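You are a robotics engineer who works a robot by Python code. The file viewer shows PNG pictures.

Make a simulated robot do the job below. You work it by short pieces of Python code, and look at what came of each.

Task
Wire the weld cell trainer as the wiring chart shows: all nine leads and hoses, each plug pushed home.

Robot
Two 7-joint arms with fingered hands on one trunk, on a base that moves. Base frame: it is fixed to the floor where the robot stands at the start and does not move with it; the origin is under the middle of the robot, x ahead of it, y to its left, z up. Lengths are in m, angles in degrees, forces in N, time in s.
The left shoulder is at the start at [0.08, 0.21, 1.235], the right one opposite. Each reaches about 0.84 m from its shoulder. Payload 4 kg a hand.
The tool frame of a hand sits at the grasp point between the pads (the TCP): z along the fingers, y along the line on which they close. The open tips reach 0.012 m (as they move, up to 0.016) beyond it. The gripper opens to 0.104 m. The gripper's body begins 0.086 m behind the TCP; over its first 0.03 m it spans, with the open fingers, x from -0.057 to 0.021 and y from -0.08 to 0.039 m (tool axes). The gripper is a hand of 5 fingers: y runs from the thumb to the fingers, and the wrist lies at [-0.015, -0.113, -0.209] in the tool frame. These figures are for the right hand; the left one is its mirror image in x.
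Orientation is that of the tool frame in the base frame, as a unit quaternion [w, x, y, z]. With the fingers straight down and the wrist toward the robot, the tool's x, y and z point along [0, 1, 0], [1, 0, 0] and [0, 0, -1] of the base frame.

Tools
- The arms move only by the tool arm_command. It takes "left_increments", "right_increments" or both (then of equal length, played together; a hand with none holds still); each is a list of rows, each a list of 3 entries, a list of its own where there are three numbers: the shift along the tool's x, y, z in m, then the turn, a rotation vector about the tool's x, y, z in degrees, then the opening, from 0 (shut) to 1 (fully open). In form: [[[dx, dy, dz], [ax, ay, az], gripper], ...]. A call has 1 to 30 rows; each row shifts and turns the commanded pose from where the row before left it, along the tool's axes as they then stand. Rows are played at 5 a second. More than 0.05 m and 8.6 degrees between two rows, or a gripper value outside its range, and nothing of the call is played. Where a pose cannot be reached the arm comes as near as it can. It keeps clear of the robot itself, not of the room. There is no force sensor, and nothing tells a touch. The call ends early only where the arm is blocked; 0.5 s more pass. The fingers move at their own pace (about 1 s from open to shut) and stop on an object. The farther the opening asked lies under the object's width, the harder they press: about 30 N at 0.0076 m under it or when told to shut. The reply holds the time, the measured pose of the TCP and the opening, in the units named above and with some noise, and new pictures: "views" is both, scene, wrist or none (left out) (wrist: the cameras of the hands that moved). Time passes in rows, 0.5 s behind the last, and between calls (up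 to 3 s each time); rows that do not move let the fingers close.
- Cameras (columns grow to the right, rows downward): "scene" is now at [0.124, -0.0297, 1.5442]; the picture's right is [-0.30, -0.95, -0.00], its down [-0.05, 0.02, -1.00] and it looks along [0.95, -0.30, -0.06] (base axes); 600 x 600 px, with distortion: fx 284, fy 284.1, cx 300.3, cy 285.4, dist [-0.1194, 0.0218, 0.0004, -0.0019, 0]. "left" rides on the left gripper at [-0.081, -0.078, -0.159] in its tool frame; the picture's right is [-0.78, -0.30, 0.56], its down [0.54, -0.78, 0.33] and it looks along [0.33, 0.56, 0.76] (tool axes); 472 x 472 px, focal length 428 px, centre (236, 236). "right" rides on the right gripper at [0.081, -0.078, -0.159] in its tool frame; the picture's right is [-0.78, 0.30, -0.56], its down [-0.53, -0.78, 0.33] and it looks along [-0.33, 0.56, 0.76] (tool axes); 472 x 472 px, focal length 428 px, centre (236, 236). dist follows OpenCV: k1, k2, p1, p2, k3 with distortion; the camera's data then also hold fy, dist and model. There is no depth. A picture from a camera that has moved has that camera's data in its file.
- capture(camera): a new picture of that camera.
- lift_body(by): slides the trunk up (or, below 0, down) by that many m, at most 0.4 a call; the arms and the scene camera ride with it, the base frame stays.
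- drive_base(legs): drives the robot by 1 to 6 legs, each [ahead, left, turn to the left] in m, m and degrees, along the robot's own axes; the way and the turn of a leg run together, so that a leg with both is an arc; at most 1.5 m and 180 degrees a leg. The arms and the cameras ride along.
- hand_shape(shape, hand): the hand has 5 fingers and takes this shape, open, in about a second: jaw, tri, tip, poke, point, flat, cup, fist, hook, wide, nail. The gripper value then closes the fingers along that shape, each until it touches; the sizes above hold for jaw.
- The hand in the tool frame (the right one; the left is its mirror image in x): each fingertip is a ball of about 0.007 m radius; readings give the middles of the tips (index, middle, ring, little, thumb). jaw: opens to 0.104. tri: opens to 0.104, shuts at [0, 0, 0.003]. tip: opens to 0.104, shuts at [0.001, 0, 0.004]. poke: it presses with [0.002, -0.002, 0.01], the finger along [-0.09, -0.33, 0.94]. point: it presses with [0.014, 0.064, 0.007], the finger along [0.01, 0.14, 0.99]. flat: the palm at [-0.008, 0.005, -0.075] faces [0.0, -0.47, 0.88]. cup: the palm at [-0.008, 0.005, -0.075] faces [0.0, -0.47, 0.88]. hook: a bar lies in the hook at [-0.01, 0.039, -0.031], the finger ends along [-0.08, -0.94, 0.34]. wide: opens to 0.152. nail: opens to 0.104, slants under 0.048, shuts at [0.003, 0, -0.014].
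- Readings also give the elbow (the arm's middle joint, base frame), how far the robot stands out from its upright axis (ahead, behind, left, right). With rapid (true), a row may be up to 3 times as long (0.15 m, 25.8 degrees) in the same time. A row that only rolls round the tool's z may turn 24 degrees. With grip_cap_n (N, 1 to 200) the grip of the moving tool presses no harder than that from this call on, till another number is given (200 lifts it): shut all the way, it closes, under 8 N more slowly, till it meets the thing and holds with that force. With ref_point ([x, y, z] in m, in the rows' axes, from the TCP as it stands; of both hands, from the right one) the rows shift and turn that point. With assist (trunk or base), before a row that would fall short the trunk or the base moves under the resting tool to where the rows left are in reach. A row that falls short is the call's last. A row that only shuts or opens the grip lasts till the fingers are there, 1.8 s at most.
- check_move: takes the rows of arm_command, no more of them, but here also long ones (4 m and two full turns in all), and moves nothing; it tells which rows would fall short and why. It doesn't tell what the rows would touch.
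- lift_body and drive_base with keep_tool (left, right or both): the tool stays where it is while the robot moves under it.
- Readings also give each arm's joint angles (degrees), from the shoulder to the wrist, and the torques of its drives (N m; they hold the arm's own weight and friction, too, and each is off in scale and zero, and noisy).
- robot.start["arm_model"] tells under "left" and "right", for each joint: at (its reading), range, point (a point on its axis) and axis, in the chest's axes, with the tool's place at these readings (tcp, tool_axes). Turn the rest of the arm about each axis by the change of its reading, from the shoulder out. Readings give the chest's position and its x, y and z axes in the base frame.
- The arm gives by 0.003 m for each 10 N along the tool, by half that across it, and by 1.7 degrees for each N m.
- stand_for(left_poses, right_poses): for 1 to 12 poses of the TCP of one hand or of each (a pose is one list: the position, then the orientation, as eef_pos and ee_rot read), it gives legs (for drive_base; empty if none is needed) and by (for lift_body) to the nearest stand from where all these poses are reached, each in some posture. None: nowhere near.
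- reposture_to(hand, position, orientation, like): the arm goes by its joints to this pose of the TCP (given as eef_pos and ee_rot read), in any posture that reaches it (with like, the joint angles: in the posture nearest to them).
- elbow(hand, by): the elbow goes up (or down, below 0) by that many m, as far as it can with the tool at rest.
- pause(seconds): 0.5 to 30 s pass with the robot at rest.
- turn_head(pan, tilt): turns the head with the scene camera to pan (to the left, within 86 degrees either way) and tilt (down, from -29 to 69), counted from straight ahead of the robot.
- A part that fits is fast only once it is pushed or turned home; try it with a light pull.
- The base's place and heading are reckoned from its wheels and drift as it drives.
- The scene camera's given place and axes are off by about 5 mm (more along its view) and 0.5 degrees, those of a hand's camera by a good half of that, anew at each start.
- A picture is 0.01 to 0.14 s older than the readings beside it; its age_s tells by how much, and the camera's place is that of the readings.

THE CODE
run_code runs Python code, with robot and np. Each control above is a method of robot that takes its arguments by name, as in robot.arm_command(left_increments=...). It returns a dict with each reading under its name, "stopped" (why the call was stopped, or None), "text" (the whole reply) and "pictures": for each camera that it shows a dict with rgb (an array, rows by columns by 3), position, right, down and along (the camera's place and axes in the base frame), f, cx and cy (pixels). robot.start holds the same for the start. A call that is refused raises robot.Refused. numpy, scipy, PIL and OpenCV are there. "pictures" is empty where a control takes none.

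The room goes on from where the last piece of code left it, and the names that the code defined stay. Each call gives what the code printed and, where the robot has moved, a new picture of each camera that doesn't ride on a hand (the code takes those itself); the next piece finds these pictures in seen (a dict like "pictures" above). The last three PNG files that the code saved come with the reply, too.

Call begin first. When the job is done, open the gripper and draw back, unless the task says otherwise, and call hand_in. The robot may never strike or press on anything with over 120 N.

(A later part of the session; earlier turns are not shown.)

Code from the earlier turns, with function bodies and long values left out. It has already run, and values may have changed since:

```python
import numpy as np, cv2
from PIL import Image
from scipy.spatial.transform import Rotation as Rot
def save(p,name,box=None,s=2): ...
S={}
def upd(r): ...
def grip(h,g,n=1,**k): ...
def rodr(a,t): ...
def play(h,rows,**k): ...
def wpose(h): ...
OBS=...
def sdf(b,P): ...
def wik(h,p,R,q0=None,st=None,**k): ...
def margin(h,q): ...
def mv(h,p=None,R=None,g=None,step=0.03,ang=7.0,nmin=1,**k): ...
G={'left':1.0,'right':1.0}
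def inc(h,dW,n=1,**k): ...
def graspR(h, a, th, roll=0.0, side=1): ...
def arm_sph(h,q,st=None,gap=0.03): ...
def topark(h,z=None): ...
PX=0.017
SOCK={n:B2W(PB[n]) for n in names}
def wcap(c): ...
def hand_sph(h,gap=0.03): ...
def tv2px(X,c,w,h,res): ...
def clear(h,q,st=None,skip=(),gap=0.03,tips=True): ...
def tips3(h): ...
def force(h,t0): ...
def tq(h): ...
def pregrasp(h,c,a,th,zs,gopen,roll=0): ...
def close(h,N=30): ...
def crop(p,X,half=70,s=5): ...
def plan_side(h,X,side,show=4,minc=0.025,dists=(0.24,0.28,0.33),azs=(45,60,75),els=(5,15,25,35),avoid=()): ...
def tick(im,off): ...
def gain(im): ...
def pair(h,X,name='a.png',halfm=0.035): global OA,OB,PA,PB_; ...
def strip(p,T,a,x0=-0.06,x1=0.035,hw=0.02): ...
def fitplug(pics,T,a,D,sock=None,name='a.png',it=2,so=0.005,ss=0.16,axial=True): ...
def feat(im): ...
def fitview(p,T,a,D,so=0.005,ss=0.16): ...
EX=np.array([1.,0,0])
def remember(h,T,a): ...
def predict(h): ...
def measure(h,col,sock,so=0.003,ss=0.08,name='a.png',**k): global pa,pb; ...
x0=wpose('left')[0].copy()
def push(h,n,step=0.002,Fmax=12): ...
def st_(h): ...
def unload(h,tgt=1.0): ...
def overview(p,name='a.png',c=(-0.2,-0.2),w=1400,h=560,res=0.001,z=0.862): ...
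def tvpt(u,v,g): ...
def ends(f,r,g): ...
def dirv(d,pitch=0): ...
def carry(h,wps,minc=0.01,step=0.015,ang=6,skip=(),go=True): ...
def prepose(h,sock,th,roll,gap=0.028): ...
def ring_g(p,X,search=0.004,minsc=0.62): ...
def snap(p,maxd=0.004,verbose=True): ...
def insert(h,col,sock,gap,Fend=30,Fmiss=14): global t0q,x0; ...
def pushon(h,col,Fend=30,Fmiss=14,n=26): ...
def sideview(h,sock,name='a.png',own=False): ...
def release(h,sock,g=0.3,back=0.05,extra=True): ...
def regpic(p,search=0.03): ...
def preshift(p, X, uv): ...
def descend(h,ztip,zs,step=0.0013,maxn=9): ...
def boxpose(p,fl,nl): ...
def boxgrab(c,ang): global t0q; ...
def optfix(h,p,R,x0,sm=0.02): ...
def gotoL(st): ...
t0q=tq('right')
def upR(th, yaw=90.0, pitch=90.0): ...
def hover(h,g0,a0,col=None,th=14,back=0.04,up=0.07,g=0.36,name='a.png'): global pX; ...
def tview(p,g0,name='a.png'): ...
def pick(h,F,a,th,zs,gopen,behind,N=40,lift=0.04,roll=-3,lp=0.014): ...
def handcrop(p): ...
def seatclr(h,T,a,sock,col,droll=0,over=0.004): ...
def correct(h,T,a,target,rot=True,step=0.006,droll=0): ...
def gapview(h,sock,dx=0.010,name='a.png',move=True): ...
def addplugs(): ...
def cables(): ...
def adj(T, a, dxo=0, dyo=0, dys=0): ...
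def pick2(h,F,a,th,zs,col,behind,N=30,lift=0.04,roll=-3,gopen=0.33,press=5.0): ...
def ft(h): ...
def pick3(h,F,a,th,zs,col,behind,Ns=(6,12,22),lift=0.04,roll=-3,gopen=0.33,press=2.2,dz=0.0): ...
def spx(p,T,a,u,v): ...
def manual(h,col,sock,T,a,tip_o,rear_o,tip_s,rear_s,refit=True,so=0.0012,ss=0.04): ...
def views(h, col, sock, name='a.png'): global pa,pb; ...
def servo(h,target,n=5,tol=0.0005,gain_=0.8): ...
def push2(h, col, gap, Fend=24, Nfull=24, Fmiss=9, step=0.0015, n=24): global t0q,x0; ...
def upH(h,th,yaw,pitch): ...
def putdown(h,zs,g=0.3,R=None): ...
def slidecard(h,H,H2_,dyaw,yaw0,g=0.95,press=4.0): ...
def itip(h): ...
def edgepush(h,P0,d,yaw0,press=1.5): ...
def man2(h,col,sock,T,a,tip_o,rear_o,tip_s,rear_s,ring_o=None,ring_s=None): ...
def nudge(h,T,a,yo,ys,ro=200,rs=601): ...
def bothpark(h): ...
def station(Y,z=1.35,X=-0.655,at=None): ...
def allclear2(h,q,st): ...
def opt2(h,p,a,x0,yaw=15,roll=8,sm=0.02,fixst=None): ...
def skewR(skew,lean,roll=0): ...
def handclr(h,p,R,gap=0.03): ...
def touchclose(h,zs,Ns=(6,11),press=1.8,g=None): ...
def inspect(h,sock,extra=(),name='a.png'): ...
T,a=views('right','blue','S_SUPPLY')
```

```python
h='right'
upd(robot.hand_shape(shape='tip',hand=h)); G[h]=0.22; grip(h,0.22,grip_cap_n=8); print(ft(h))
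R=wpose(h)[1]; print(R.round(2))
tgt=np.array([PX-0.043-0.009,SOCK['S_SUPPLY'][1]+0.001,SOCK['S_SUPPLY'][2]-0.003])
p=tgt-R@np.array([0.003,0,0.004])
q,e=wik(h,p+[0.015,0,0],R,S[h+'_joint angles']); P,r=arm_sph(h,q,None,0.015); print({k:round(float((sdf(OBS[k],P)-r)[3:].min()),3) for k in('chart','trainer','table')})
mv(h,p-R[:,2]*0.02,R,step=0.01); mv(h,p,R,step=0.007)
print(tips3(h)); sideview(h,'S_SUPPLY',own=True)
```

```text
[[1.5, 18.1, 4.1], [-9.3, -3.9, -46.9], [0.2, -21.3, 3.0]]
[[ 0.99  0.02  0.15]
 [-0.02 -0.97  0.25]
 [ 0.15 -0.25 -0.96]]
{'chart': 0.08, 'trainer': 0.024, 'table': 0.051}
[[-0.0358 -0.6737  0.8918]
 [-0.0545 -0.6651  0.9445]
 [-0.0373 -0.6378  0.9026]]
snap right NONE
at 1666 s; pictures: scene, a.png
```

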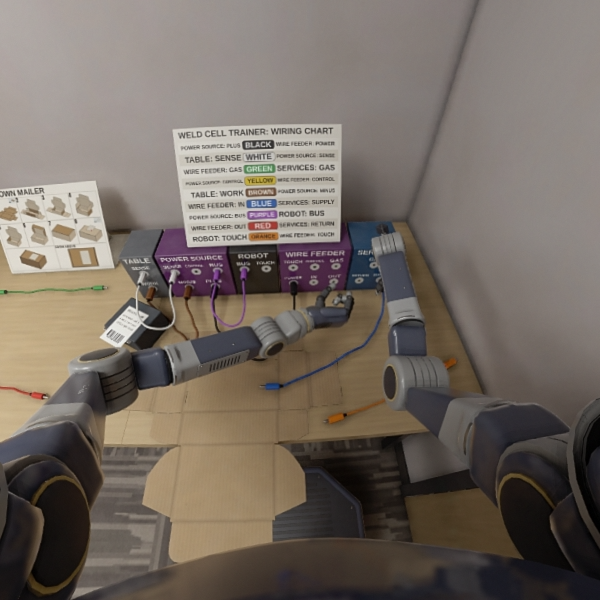

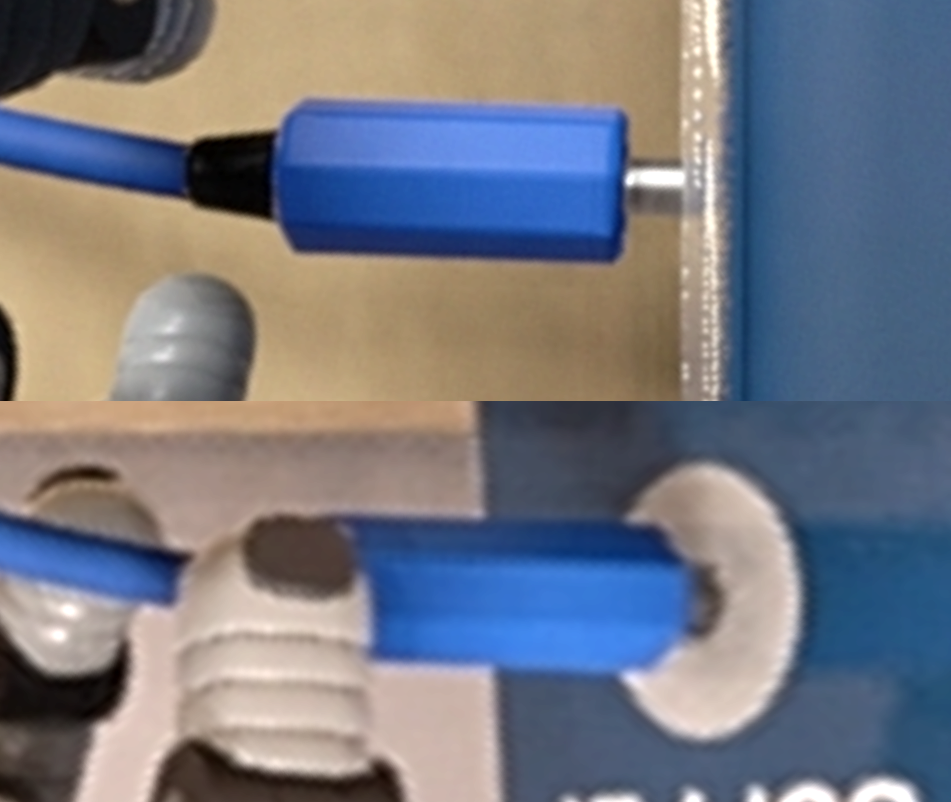

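```python
def shove(h,Fend=30,step=0.0015,n=16,dmax=0.016):
    global t0q
    t0q=tq(h); x0=wpose(h)[0]; log=[]; c=0
    for i in range(n):
        inc(h,[step,0,0]); c+=step; F=force(h,t0q); d=wpose(h)[0]-x0; log.append(f'{c*1e3:.0f}:{d[0]*1e3:.1f}|{F[0]:.0f},{F[1]:.0f},{F[2]:.0f}')
        if F[0]>Fend or d[0]>dmax: break
    print('  '.join(log)); print(ft(h))
G[h]=0.0; grip(h,0.0,grip_cap_n=14); upd(robot.pause(seconds=0.5)); print(S[h+'_grip_width'],ft(h))
shove(h,Fend=28)
sideview(h,'S_SUPPLY',own=True)
```

```text
0.0001 [[1.2, 8.1, 4.5], [-9.0, -4.2, -56.5], [-0.1, -8.9, 4.7]]
2:0.4|1,-0,0  3:1.4|4,-1,-0  5:1.2|7,-1,-1  6:1.4|7,0,0  8:3.0|11,-0,-0  9:3.2|12,-0,-0  10:5.8|12,-0,-0  12:5.9|13,-0,-0  13:7.3|13,-0,-0  15:7.6|13,-0,-0  16:8.1|16,1,0  18:8.4|18,-0,-0  20:8.8|20,0,-1  21:10.8|22,-0,-2  23:11.0|23,-0,-0  24:11.0|25,-0,-0
[[0.8, 9.5, 5.5], [-8.9, -2.5, -57.9], [-8.1, -6.8, 3.0]]
snap right NONE
at 1677 s; pictures: scene, a.png
```

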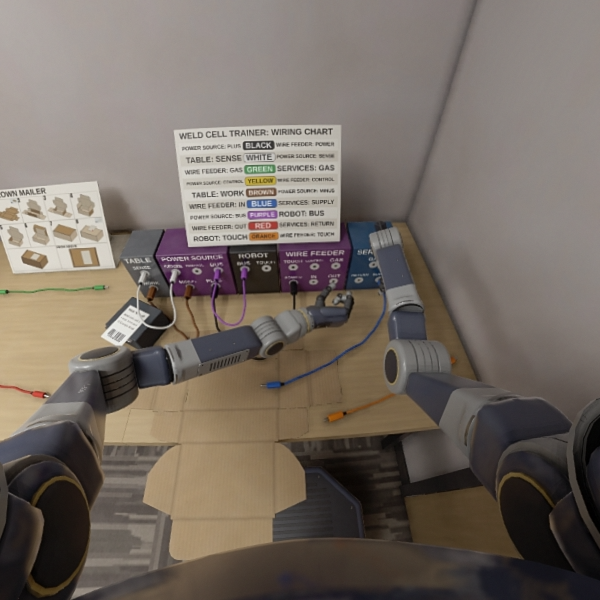

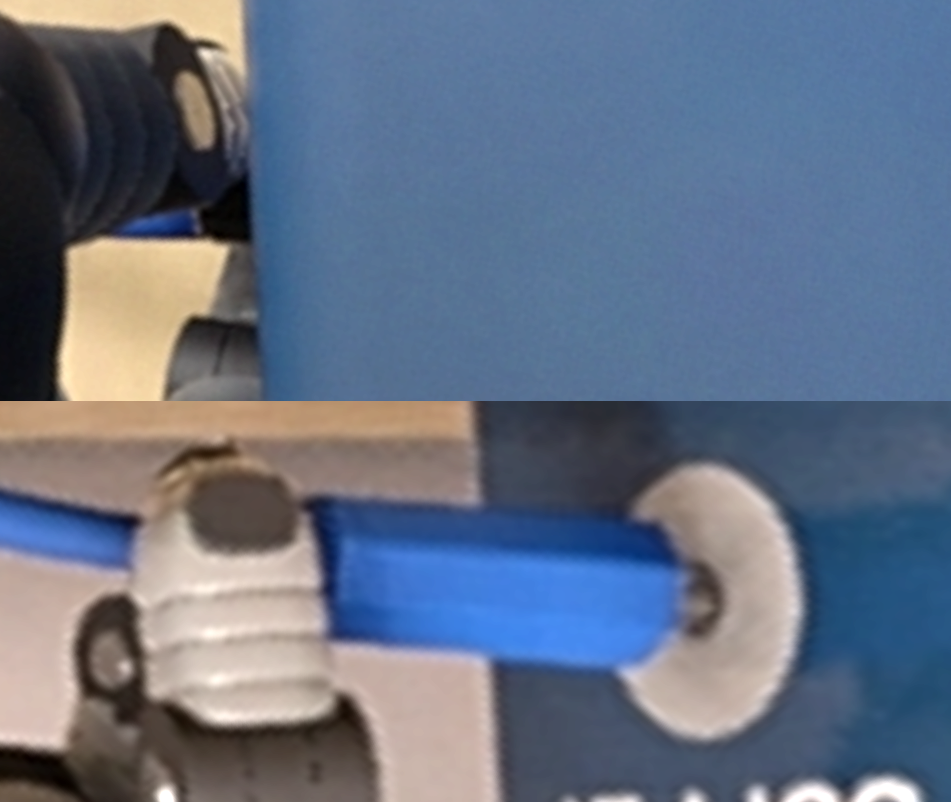

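```python
inc(h,[-0.024,0,0],5); print(force(h,t0q).round(1),ft(h))
G[h]=0.22; grip(h,0.22); sideview(h,'S_SUPPLY',own=True); print(wpose(h)[0])
```

```text
[-7.1  0.6  1.6] [[2.4, 9.1, 5.2], [-8.9, -2.5, -57.9], [-3.6, -7.1, 2.8]]
snap right NONE
[-0.038  -0.6583  0.8997]
at 1679 s; pictures: scene, a.png
```

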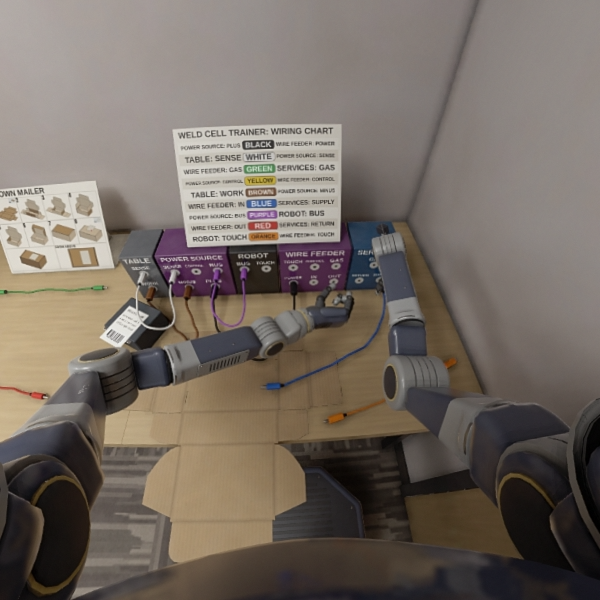

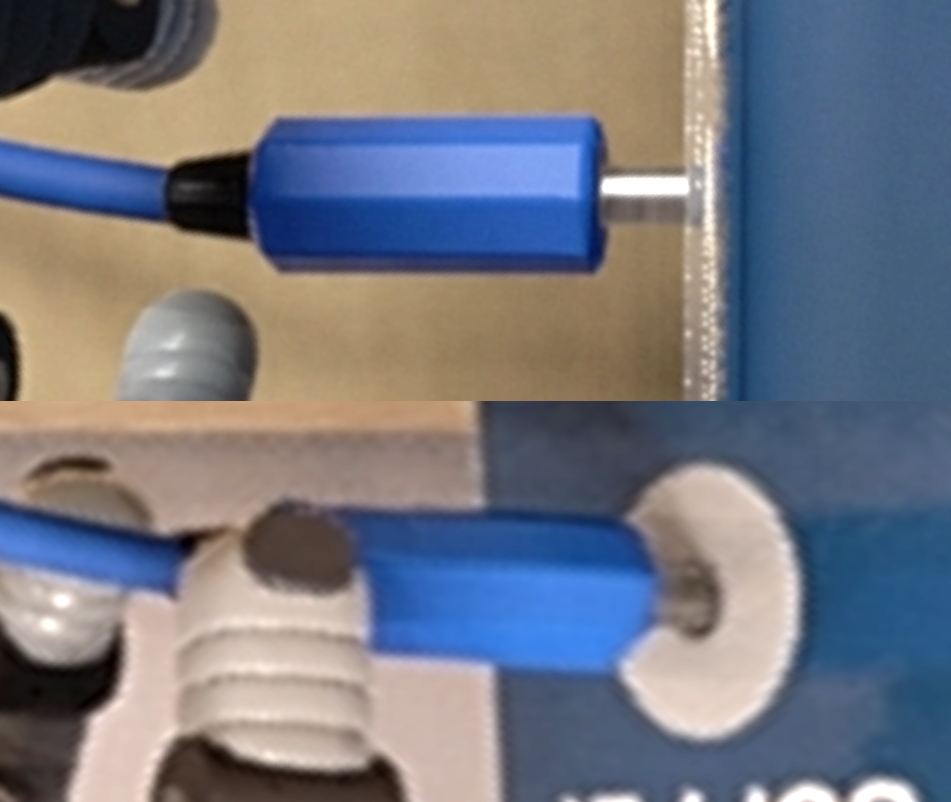

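```python
R=wpose(h)[1]; inc(h,-R[:,2]*0.035,3)
upd(robot.hand_shape(shape='jaw',hand=h)); G[h]=0.27; grip(h,0.27,grip_cap_n=8); print(np.round(np.array(S[h+'_fingertips'])*1000,1).tolist())
R=graspR(h,EX,7,15)
axis=np.array([PX-0.0095-0.015,SOCK['S_SUPPLY'][1],SOCK['S_SUPPLY'][2]-0.0012])
p=axis+R[:,2]*0.0015
q,e=wik(h,p+[0.016,0,0],R,S[h+'_joint angles']); P,r=arm_sph(h,q,None,0.015); print({k:round(float((sdf(OBS[k],P)-r)[3:].min()),3) for k in('chart','trainer','table')})
mv(h,p-R[:,2]*0.03,R,step=0.01); mv(h,p,R,step=0.007)
print(tips3(h)); sideview(h,'S_SUPPLY',own=True)
```

```text
[[6.1, 18.1, 2.7], [-10.8, 18.8, 3.8], [-27.3, 22.1, -0.3], [-42.9, 24.0, -12.0], [1.1, -17.9, 2.0]]
{'chart': 0.074, 'trainer': -0.008, 'table': 0.048}
[[-0.0013 -0.6792  0.8901]
 [-0.0184 -0.6776  0.8882]
 [-0.0068 -0.6369  0.9009]]
snap right NONE
at 1686 s; pictures: scene, a.png
```

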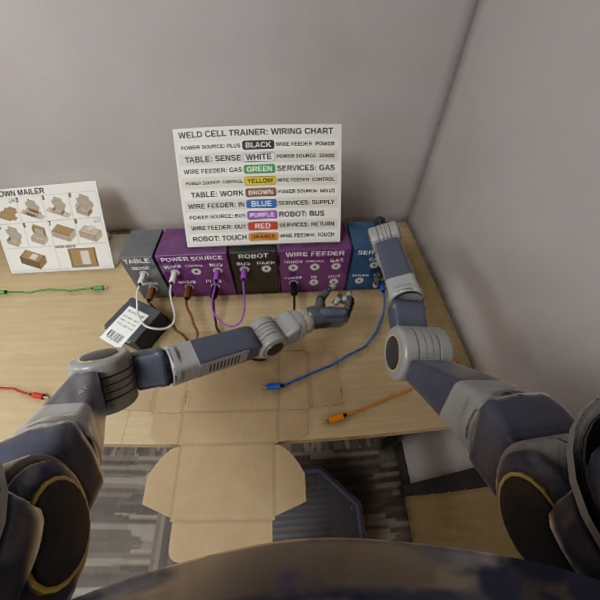

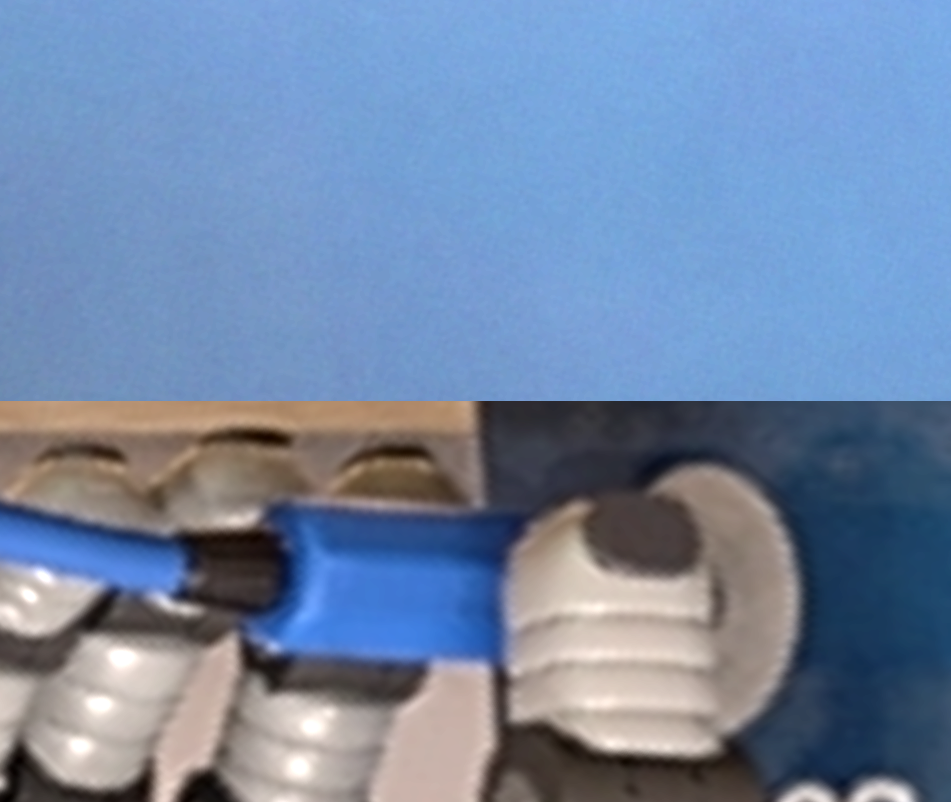

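```python
R=graspR(h,EX,9,15); mv(h,p+[-0.003,0,0],R)
t0=tq(h); G[h]=0.0
for N in (6,14,30):
    grip(h,0.0,grip_cap_n=N); upd(robot.pause(seconds=0.5)); print(N,S[h+'_grip_width'],np.round(np.array(S[h+'_fingertips'])*1000,1).tolist(),force(h,t0).round(1))
sideview(h,'S_SUPPLY')
```

```text
6 0.007 [[6.4, 10.4, 3.5], [-11.5, 10.6, 3.7], [-27.7, 8.4, -0.3], [-42.8, 8.2, -12.4], [0.7, -11.1, 2.7]] [-0.2 -1.   1.5]
14 0.006 [[6.5, 10.1, 3.9], [-10.3, 9.8, 4.4], [-27.0, 6.6, 0.1], [-42.8, 8.2, -12.4], [0.6, -9.8, 3.0]] [-0.5 -2.1  2.2]
30 0.0041 [[2.6, 9.8, 3.7], [-11.7, 8.0, 3.1], [-28.7, 5.0, -1.2], [-42.3, 6.7, -12.1], [-1.2, -7.0, 1.9]] [-1.5 -5.3  3.3]
at 1691 s; pictures: scene, a.png
```

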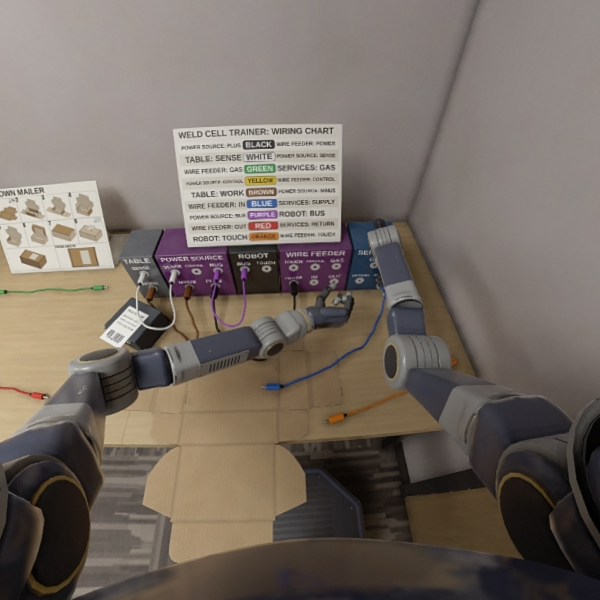

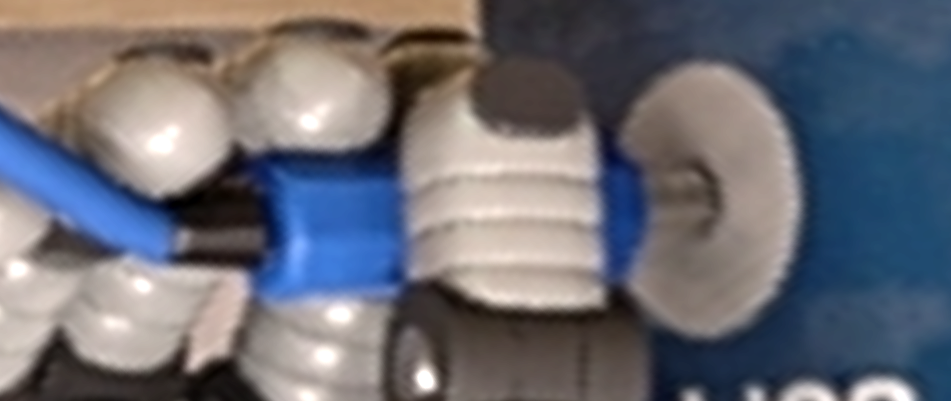

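```python
def swing(h,P,ry=0,rz=0,d=(0,0,0)):
    # incremental: turn about world Y / Z through the point P, shift by d
    p,R=wpose(h); Rc=rodr(np.array([0,0,1.]),np.radians(rz))@rodr(np.array([0,1.,0]),np.radians(ry))
    dp=(Rc-np.eye(3))@(p-P)+np.array(d); rv=np.degrees(Rot.from_matrix(R.T@Rc@R).as_rotvec())
    return play(h,[[(R.T@dp).tolist(),rv.tolist(),float(G[h])]])
Pm=SOCK['S_SUPPLY']+[0.003,0,0]
swing(h,Pm,ry=-3.0,rz=-2.5); print(force(h,t0).round(1),ft(h),wpose(h)[0])
sideview(h,'S_SUPPLY')
```

```text
[-1.7 -5.8  2.4] [[2.6, 9.8, 3.7], [-11.7, 8.0, 3.1], [-1.2, -7.0, 1.9]] [-0.0095 -0.6538  0.8945]
at 1691 s; pictures: scene, a.png
```

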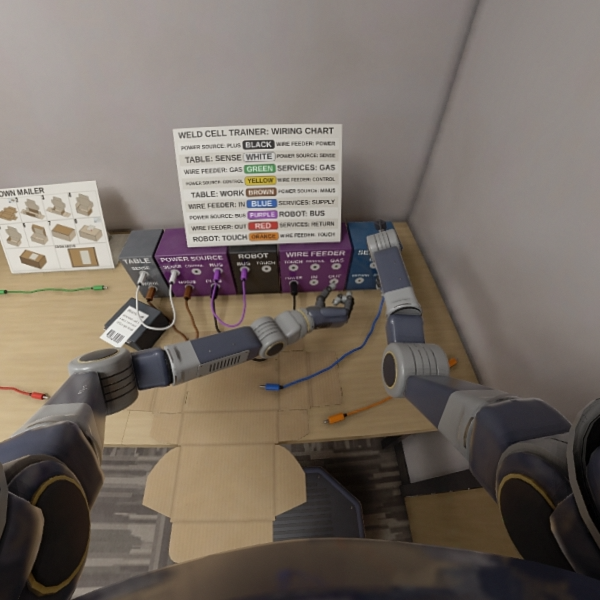

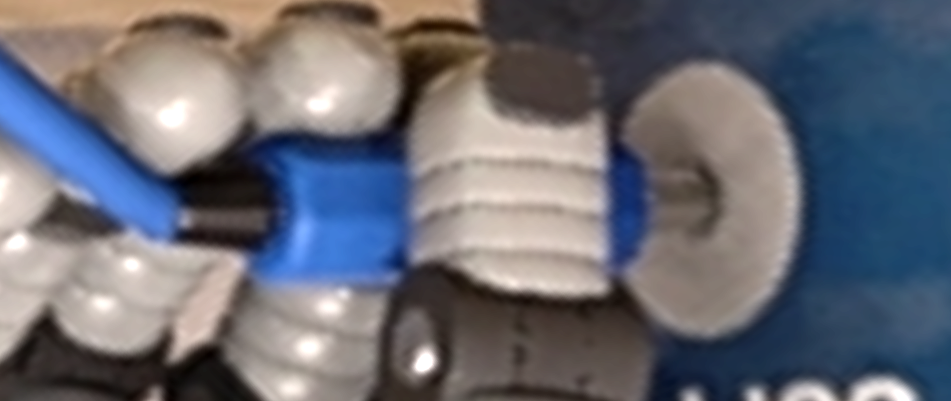

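```python
for i in range(4):
    F=force(h,t0)
    if np.abs(F[1:]).max()<1.2: break
    inc(h,[0,np.clip(-F[1]*0.0003,-0.0015,0.0015),np.clip(-F[2]*0.0003,-0.0015,0.0015)]); print(force(h,t0).round(1),ft(h),wpose(h)[0])
sideview(h,'S_SUPPLY')
```

```text
[-2.5 -3.7  3.4] [[3.0, 10.7, 4.2], [-11.7, 8.0, 3.1], [-1.2, -5.8, 0.8]] [-0.0086 -0.6526  0.8939]
[-1.5 -3.6  1.6] [[3.0, 10.7, 4.2], [-11.7, 8.0, 3.1], [-1.2, -5.8, 0.8]] [-0.0096 -0.6522  0.8937]
[-1.  -3.6  0.6] [[3.0, 10.7, 4.2], [-12.0, 6.5, 3.7], [-1.2, -5.8, 0.8]] [-0.0096 -0.6517  0.8932]
[-1.2 -2.9  0.9] [[3.0, 10.7, 4.2], [-12.0, 6.5, 3.7], [-0.6, -5.4, 1.4]] [-0.0102 -0.6505  0.893 ]
at 1693 s; pictures: scene, a.png
```

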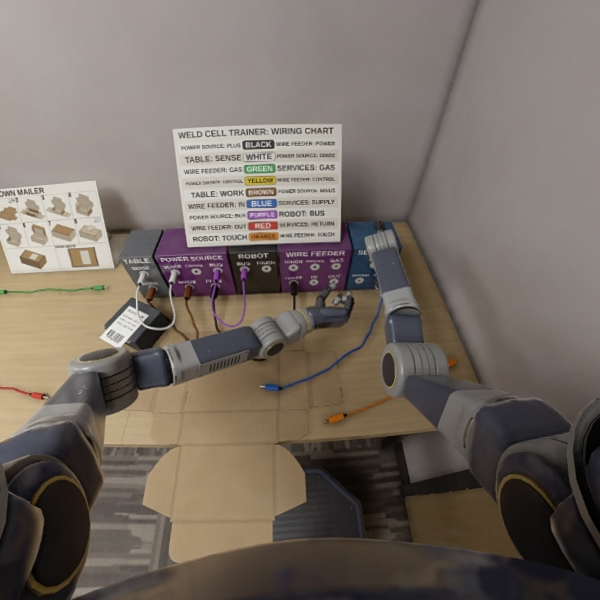

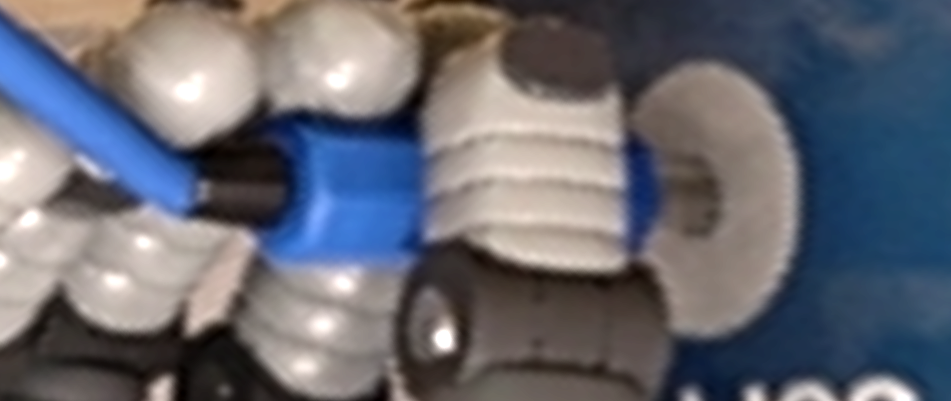

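```python
inc(h,[0,0,0.0006])
shove(h,Fend=32,n=22,dmax=0.015)
sideview(h,'S_SUPPLY')
```

```text
2:0.1|1,-0,1  3:0.3|4,-1,-1  5:3.0|5,-1,0  6:3.5|6,-1,1  8:3.5|8,-1,0  9:5.2|9,-1,1  10:4.8|11,-2,0  12:6.7|13,-2,1  13:7.8|15,-2,1  15:8.2|15,-2,1  16:7.9|17,-3,1  18:8.5|18,-2,2  20:10.2|20,-3,3  21:10.7|21,-3,2  23:11.0|22,-3,3  24:13.0|24,-4,3  26:13.7|25,-4,2  27:14.9|24,-3,5  29:15.6|27,-4,3
[[2.4, 6.3, 3.3], [-11.4, 4.4, 1.2], [-5.4, -3.2, 0.1]]
at 1702 s; pictures: scene, a.png
```

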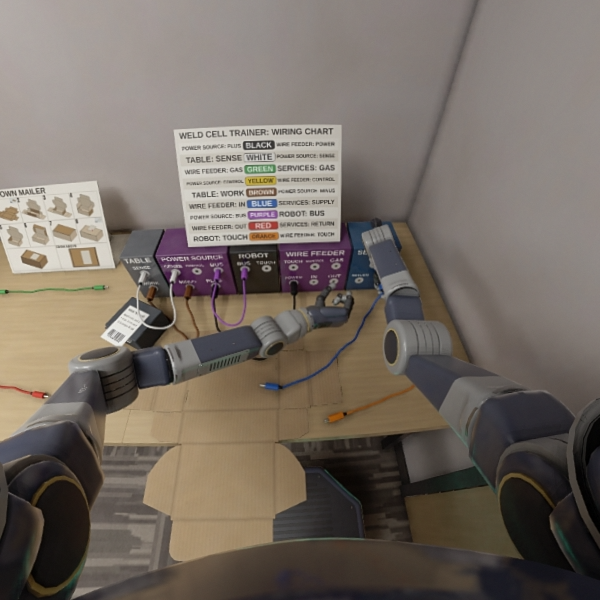

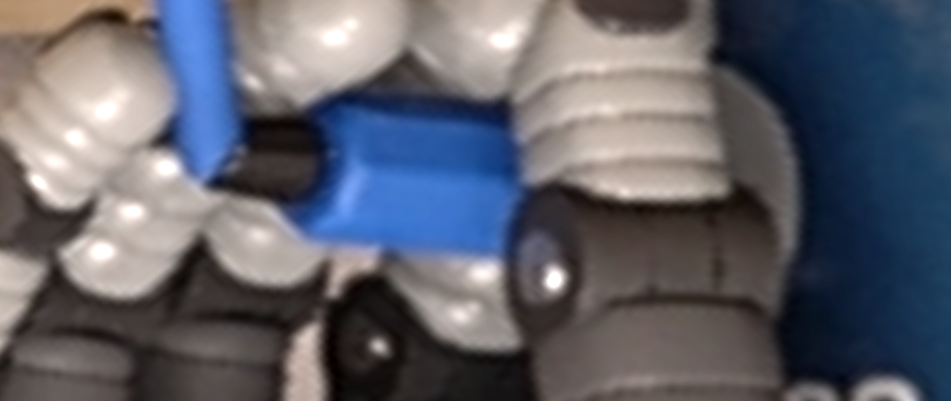

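```python
print(wpose(h)[0],wpose(h)[1].round(2))
inc(h,[-0.012,0,0],3); print(force(h,t0q).round(1),wpose(h)[0],wpose(h)[1].round(2))
G[h]=0.3; grip(h,0.3,grip_cap_n=10); R=wpose(h)[1]
inc(h,[-0.006,0,0],1); inc(h,-R[:,2]*0.035+[-0.022,0,0],5)
sideview(h,'S_SUPPLY',own=True); print(wpose(h)[0])
```

```text
[ 0.0053 -0.6505  0.887 ] [[ 0.98 -0.03  0.18]
 [-0.08 -0.97  0.25]
 [ 0.17 -0.26 -0.95]]
[ 7.8 -1.4  8.3] [ 0.0024 -0.6493  0.886 ] [[ 0.98 -0.02  0.19]
 [-0.07 -0.97  0.25]
 [ 0.18 -0.26 -0.95]]
snap right NONE
[-0.029  -0.6603  0.9276]
at 1706 s; pictures: scene, a.png
```

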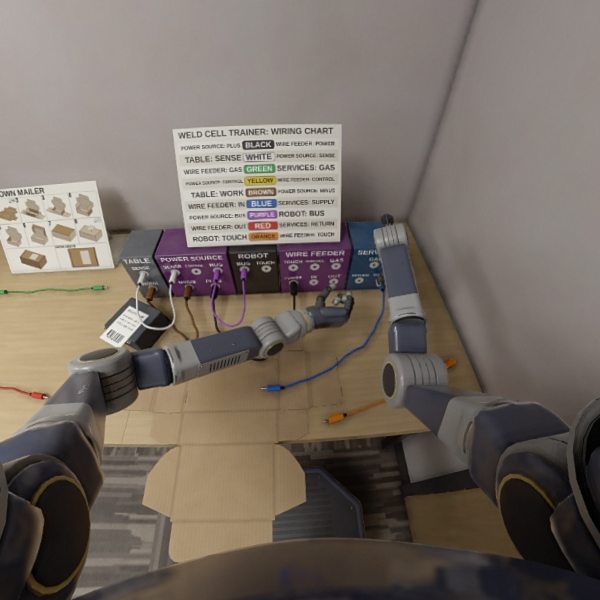

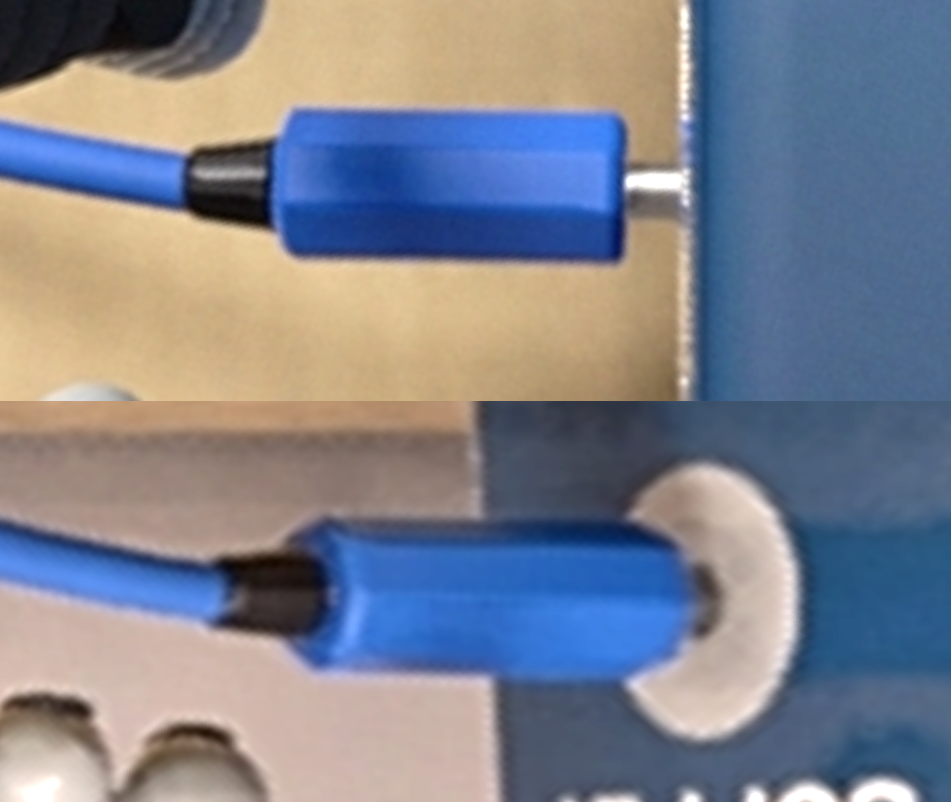

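```python
inc('left',[-0.05,0.05,0.06],3); topark('left')
upd(robot.hand_shape(shape='tip',hand=h)); G[h]=0.2; grip(h,0.2,grip_cap_n=8)
tgt=np.array([PX-0.043-0.009,SOCK['S_SUPPLY'][1],SOCK['S_SUPPLY'][2]])
for th in (50,60,70,78):
    for roll in (0,15,30):
        R=graspR(h,EX,th,roll); p=tgt-R@np.array([0.001,0,0.004])
        q,e=wik(h,p,R,S[h+'_joint angles']); P,r=arm_sph(h,q,None,0.015)
        print(th,roll,round(e,4),q.round(0),round(margin(h,q)),{k:(round(float((sdf(OBS[k],P)-r)[3:].min()),3),int((sdf(OBS[k],P)-r)[3:].argmin())+3) for k in('trainer','table')},clear(h,q,skip=('table','trainer')))
print(hand_sph(h,0.015).round(3))
```

```text
path left err 0.1421 clear (0.088, 'other', 12) margin 1 q [106. -36. -94. 119. -32. -77. -25.]
left [10.0, 29.3, 0.2, 105.8, 0.2, -92.0, -0.2] [-0.1166 -0.0951  1.0899]
50 0 0.0 [ -7.  17.   2.  66. -56. -52. 136.] 36 {'trainer': (0.055, 3), 'table': (0.042, 10)} (0.143, 'chart', 21)
50 15 0.0001 [ -6.  17.   8.  71. -36. -50. 125.] 47 {'trainer': (0.055, 3), 'table': (0.04, 10)} (0.155, 'rwall', 6)
50 30 0.0 [ -4.  18.  14.  74. -16. -50. 113.] 59 {'trainer': (0.055, 3), 'table': (0.033, 4)} (0.143, 'rwall', 13)
60 0 0.0002 [ -8.  14.   2.  64. -69. -45. 155.] 17 {'trainer': (0.059, 3), 'table': (0.029, 10)} (0.164, 'rwall', 7)
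60 15 0.0 [ -8.  13.   8.  70. -48. -41. 143.] 29 {'trainer': (0.059, 3), 'table': (0.027, 10)} (0.157, 'rwall', 6)
60 30 0.0 [ -7.  14.  14.  73. -25. -40. 129.] 43 {'trainer': (0.059, 3), 'table': (0.022, 12)} (0.149, 'rwall', 13)
70 0 0.0145 [-33.  14.  38.  63. -90. -36. 169.] 3 {'trainer': (0.062, 3), 'table': (0.027, 10)} (0.16, 'card', 36)
70 15 0.0001 [-10.  12.   9.  66. -67. -36. 168.] 4 {'trainer': (0.062, 3), 'table': (0.013, 12)} (0.159, 'rwall', 6)
70 30 0.0 [-10.  11.  14.  70. -42. -32. 153.] 19 {'trainer': (0.062, 3), 'table': (0.009, 12)} (0.156, 'rwall', 13)
78 0 0.0487 [-39.  14.  46.  66. -90. -32. 169.] 3 {'trainer': (0.064, 3), 'table': (0.039, 10)} (0.158, 'rwall', 6)
78 15 0.0251 [-53.  22.  75.  67. -90. -18. 169.] 3 {'trainer': (0.065, 3), 'table': (0.018, 12)} (0.154, 'card', 46)
78 30 0.0002 [-46.  17.  62.  66. -69. -20. 169.] 3 {'trainer': (0.064, 3), 'table': (-0.001, 12)} (0.157, 'card', 46)
[[ 0.009  0.014  0.004  0.008]
 [-0.009  0.014  0.004  0.008]
 [ 0.    -0.014  0.003  0.008]
 [ 0.009  0.026 -0.02   0.01 ]
 [-0.009  0.026 -0.02   0.01 ]
 [ 0.    -0.024 -0.022  0.011]
 [ 0.009  0.033 -0.045  0.011]
 [-0.01   0.033 -0.045  0.011]
 [ 0.    -0.035 -0.05   0.018]
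 [-0.028  0.012 -0.047  0.012]
 [-0.043  0.008 -0.055  0.012]
 [-0.028  0.03  -0.06   0.012]
 [-0.045  0.025 -0.068  0.012]
 [ 0.006  0.024 -0.085  0.017]
 [-0.02   0.024 -0.085  0.017]
 [-0.042  0.02  -0.088  0.016]
 [ 0.    -0.045 -0.085  0.024]
 [ 0.    -0.01  -0.11   0.024]
 [-0.035 -0.01  -0.11   0.024]
 [-0.015 -0.05  -0.13   0.032]
 [-0.015 -0.08  -0.17   0.035]
 [ 0.084 -0.083 -0.166  0.024]
 [ 0.04  -0.09  -0.18   0.015]
 [-0.015 -0.113 -0.209  0.036]]
at 1715 s; pictures: scene
```

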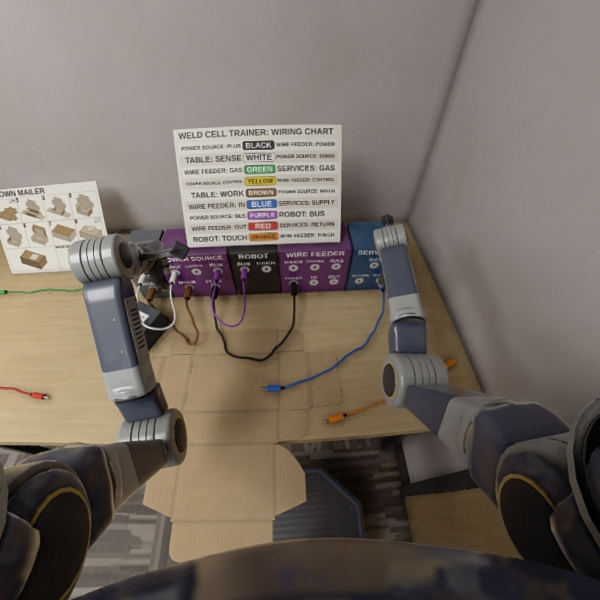

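```python
R=graspR(h,EX,63,20); p=tgt-R@np.array([0.001,0,0.004])
carry(h,[(wpose(h)[0]+[-0.02,0,0.025],wpose(h)[1]),(p+[-0.005,0,0.05],R),(p+[0,0,0.018],R)],skip=('table',),step=0.015)
mv(h,p,R,step=0.006)
pa,_=snap(wcap(h)); print(tips3(h))
A=gain(strip(pa,SOCK['S_SUPPLY'],EX,-0.075,0.02,0.025)[0]); Image.fromarray(A).save('a.png'); save(pa,'b.png')
```

```text
path right err 0.0001 clear (0.039, 'trainer', 0) margin 25 q [ -8.  12.   9.  74. -42. -41. 142.]
end err [ 1.2 -0.1 -0.5] 0.5 width 0.0197 [-6.6, 12.3, 7.9, 74.5, -42.1, -41.6, 141.6]
snap right ['S_SUPPLY'] 0 [-0. -0. -0.] [0. 0. 0.] res px 0.0
[[-0.0371 -0.6745  0.8934]
 [-0.0866 -0.6596  0.9148]
 [-0.0375 -0.6415  0.9052]]
at 1719 s; pictures: scene, a.png, b.png
```

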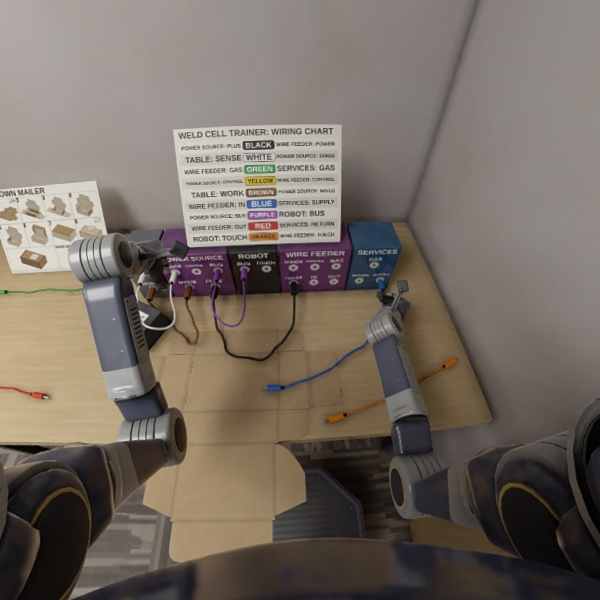

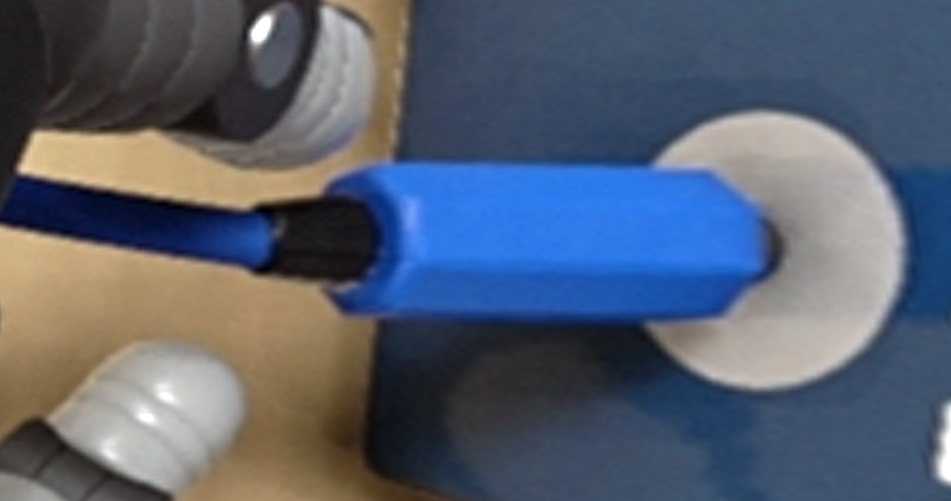

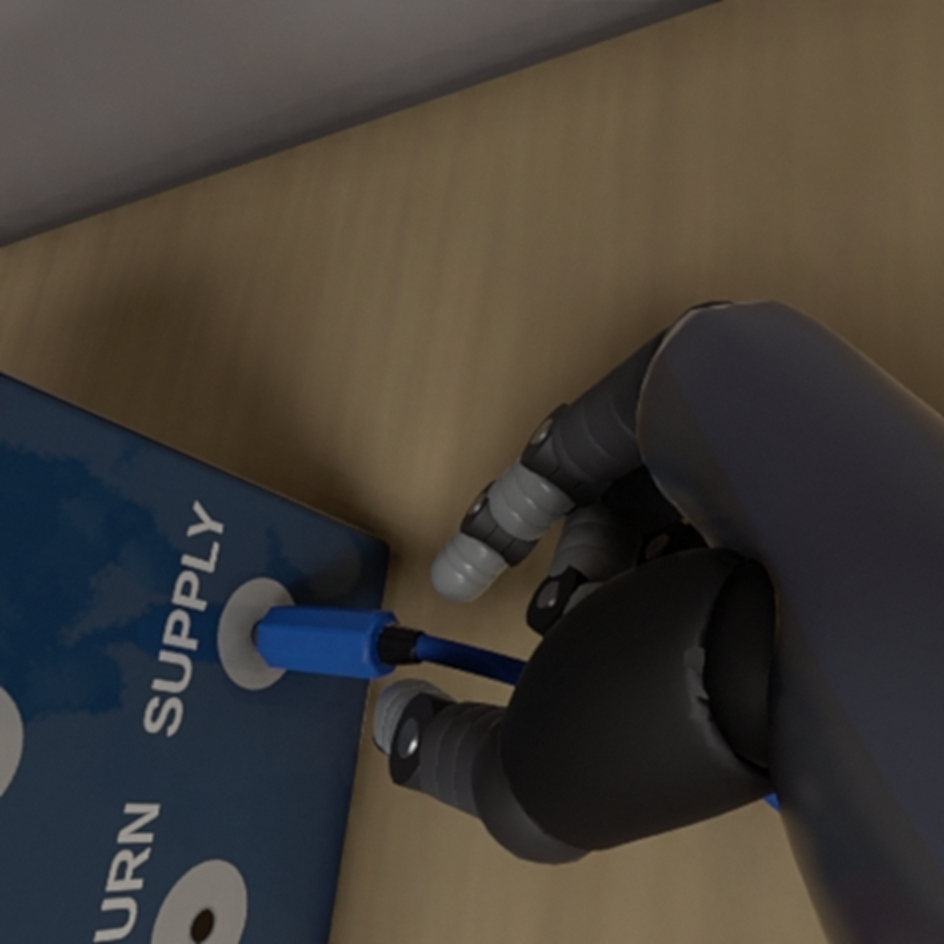

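```python
def own(h,sock,name='a.png'):
    pa=wcap(h); A=gain(strip(pa,SOCK[sock],EX,-0.075,0.02,0.025)[0]); 
    if name: Image.fromarray(A).save(name)
    return A
inc(h,[0.0022,0,0]); t0=tq(h); G[h]=0.0; ims=[]
for N in (6,12,22):
    grip(h,0.0,grip_cap_n=N); upd(robot.pause(seconds=0.5)); print(N,S[h+'_grip_width'],ft(h),force(h,t0).round(1),wpose(h)[0])
    if N!=12: ims.append(own(h,'S_SUPPLY',None))
Image.fromarray(np.vstack(ims)).save('a.png')
```

```text
6 0.0 [[1.3, 5.5, 3.5], [-9.3, -4.1, -57.4], [-0.1, -12.4, 4.6]] [2.4 0.9 0. ] [-0.0391 -0.6589  0.9015]
12 0.0 [[1.3, 6.5, 4.5], [-9.0, -2.7, -59.4], [-1.1, -10.1, 3.4]] [ 2.7  0.2 -0.1] [-0.0391 -0.6585  0.9017]
22 0.0 [[1.3, 6.5, 4.5], [-9.0, -2.7, -59.4], [-1.1, -10.1, 3.4]] [ 3.  -0.1 -0.1] [-0.0391 -0.6585  0.9017]
at 1724 s; pictures: scene, a.png
```

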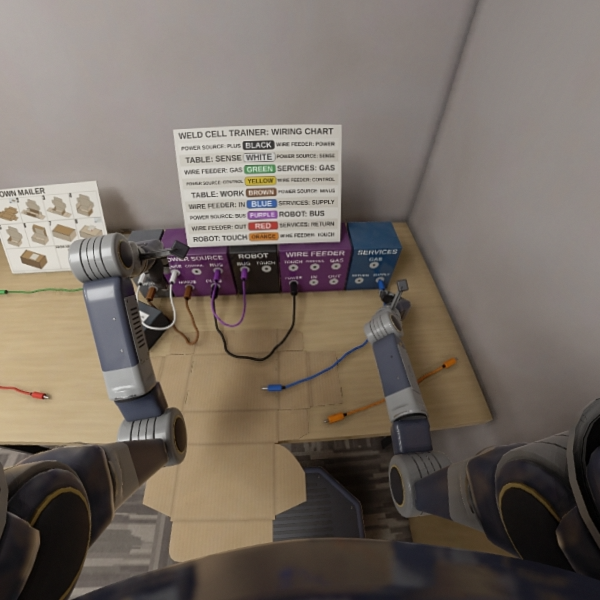

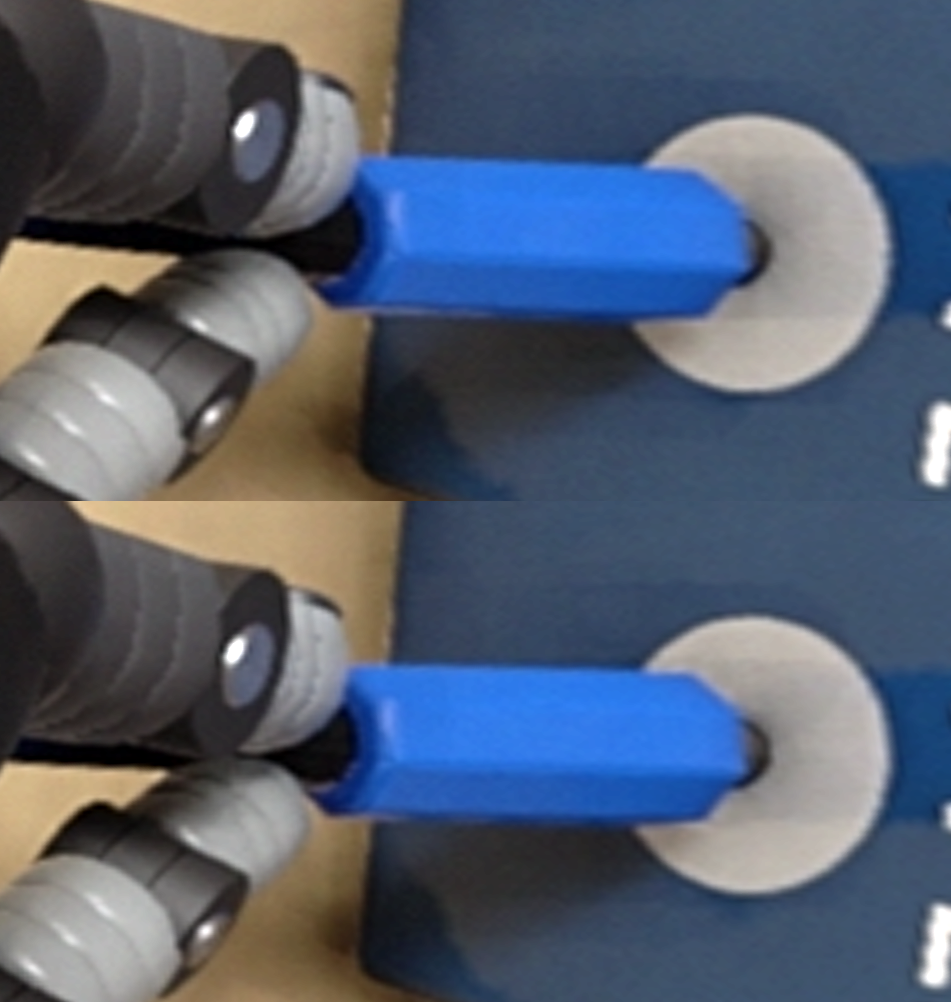

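```python
def shove2(h,Fend=36,step=0.0015,n=22,dmax=0.013,base=None,servo=0.5):
    global t0q,x0
    if base is None: t0q=tq(h); x0=wpose(h)[0]
    log=[]; c=0; e=np.zeros(3); Fmx=0
    for i in range(n):
        cor=-servo*np.where(np.abs(e)>0.0007,e,0); cor[0]=step
        inc(h,cor); c+=step; F=force(h,t0q); d=wpose(h)[0]-x0; e=0.5*e+0.5*d; e[1:]+=cor[1:]*0.5
        f=np.array(ft(h)); log.append(f'{c*1e3:.0f}:{d[0]*1e3:.1f},{d[1]*1e3:.1f},{d[2]*1e3:.1f}|{F[0]:.0f},{F[1]:.0f},{F[2]:.0f}|i{f[0].round(0).astype(int).tolist()} t{f[2].round(0).astype(int).tolist()}')
        if F[0]>Fend or d[0]>dmax: break
    print('\n'.join(log))
shove2(h,Fend=26)
own(h,'S_SUPPLY');
```

```text
2:0.2,-0.1,-0.4|2,-0,-1|i[1, 6, 4] t[-1, -10, 3]
3:1.1,-0.5,-0.3|8,-1,-2|i[1, 6, 4] t[-1, -10, 3]
5:2.5,-0.9,-1.3|8,-1,-1|i[1, 6, 4] t[-1, -10, 3]
6:1.2,-1.6,-1.2|13,-1,-2|i[1, 6, 4] t[-1, -10, 3]
8:1.5,-1.5,-1.1|13,-0,-1|i[1, 6, 4] t[-1, -10, 3]
9:1.7,-1.4,-1.2|14,-0,-1|i[1, 6, 4] t[-1, -10, 3]
10:4.9,-2.0,3.2|13,2,-5|i[2, 1, 3] t[-6, -8, 3]
12:5.0,-1.9,3.2|16,3,-6|i[1, 2, 3] t[-6, -8, 3]
13:5.0,-1.9,3.1|19,3,-8|i[2, 1, 4] t[-6, -8, 3]
15:5.0,-2.0,2.9|21,4,-9|i[2, 1, 4] t[-6, -8, 3]
16:5.0,-1.9,2.7|21,5,-9|i[2, 1, 4] t[-6, -8, 3]
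18:5.5,-2.4,2.6|24,5,-10|i[2, 1, 4] t[-5, -9, 3]
20:5.8,-2.2,2.4|26,6,-12|i[2, 1, 4] t[-4, -10, 4]
21:5.7,-1.1,2.9|28,7,-14|i[2, 1, 4] t[-4, -10, 4]
at 1731 s; pictures: scene, a.png
```

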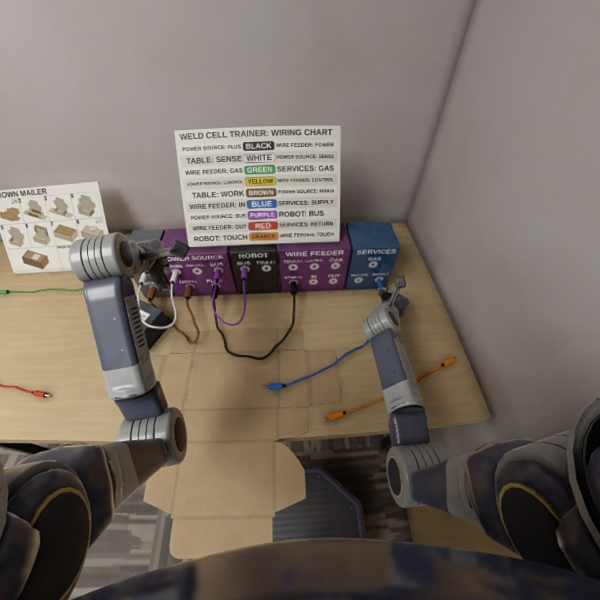

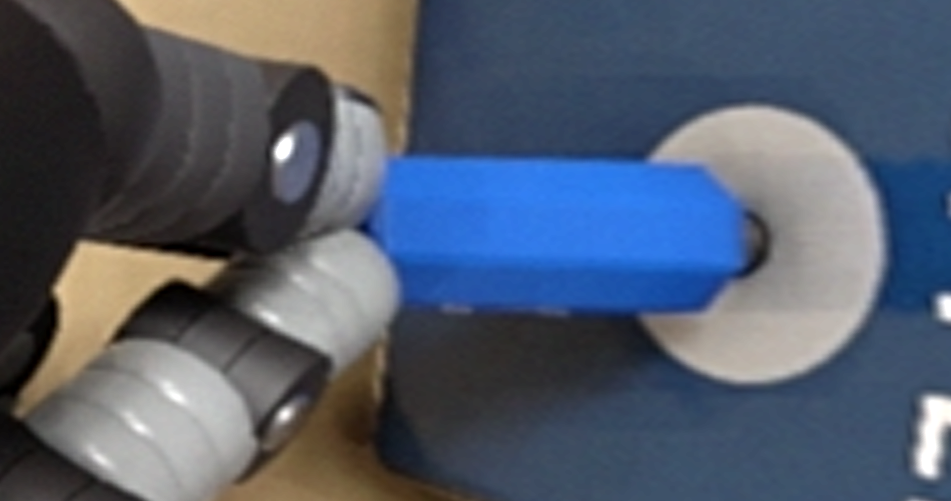

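```python
def fstep(h,dx=0.0,k=0.00025,mx=0.0015):
    F=force(h,t0q); cor=np.clip(-k*np.where(np.abs(F)>1.0,F,0),-mx,mx); cor[0]=dx
    inc(h,cor); F=force(h,t0q); d=wpose(h)[0]-x0; f=np.array(ft(h))
    print(f'{(cor*1e3).round(1)} d {d[0]*1e3:.1f},{d[1]*1e3:.1f},{d[2]*1e3:.1f}|{F[0]:.0f},{F[1]:.0f},{F[2]:.0f}|i{f[0].round(0).astype(int).tolist()} t{f[2].round(0).astype(int).tolist()}')
    return F,d
for i in range(5):
    F,d=fstep(h,0.0005)
    if np.abs(F[1:]).max()<2.5 or d[0]>0.009: break
own(h,'S_SUPPLY');
```

```text
[ 0.5 -1.5  1.5] d 5.8,-1.2,2.9|33,5,-15|i[2, 1, 4] t[-4, -10, 4]
[ 0.5 -1.2  1.5] d 6.7,-1.9,2.7|28,4,-9|i[2, 1, 4] t[-4, -10, 4]
[ 0.5 -1.1  1.5] d 7.7,-3.0,1.3|31,2,-10|i[2, 2, 4] t[-4, -10, 4]
[ 0.5 -0.5  1.5] d 7.8,-3.0,1.4|28,2,-7|i[2, 2, 4] t[-4, -10, 4]
[ 0.5 -0.6  1.5] d 7.7,-2.7,2.9|29,1,-6|i[2, 2, 4] t[-4, -10, 4]
at 1733 s; pictures: scene, a.png
```

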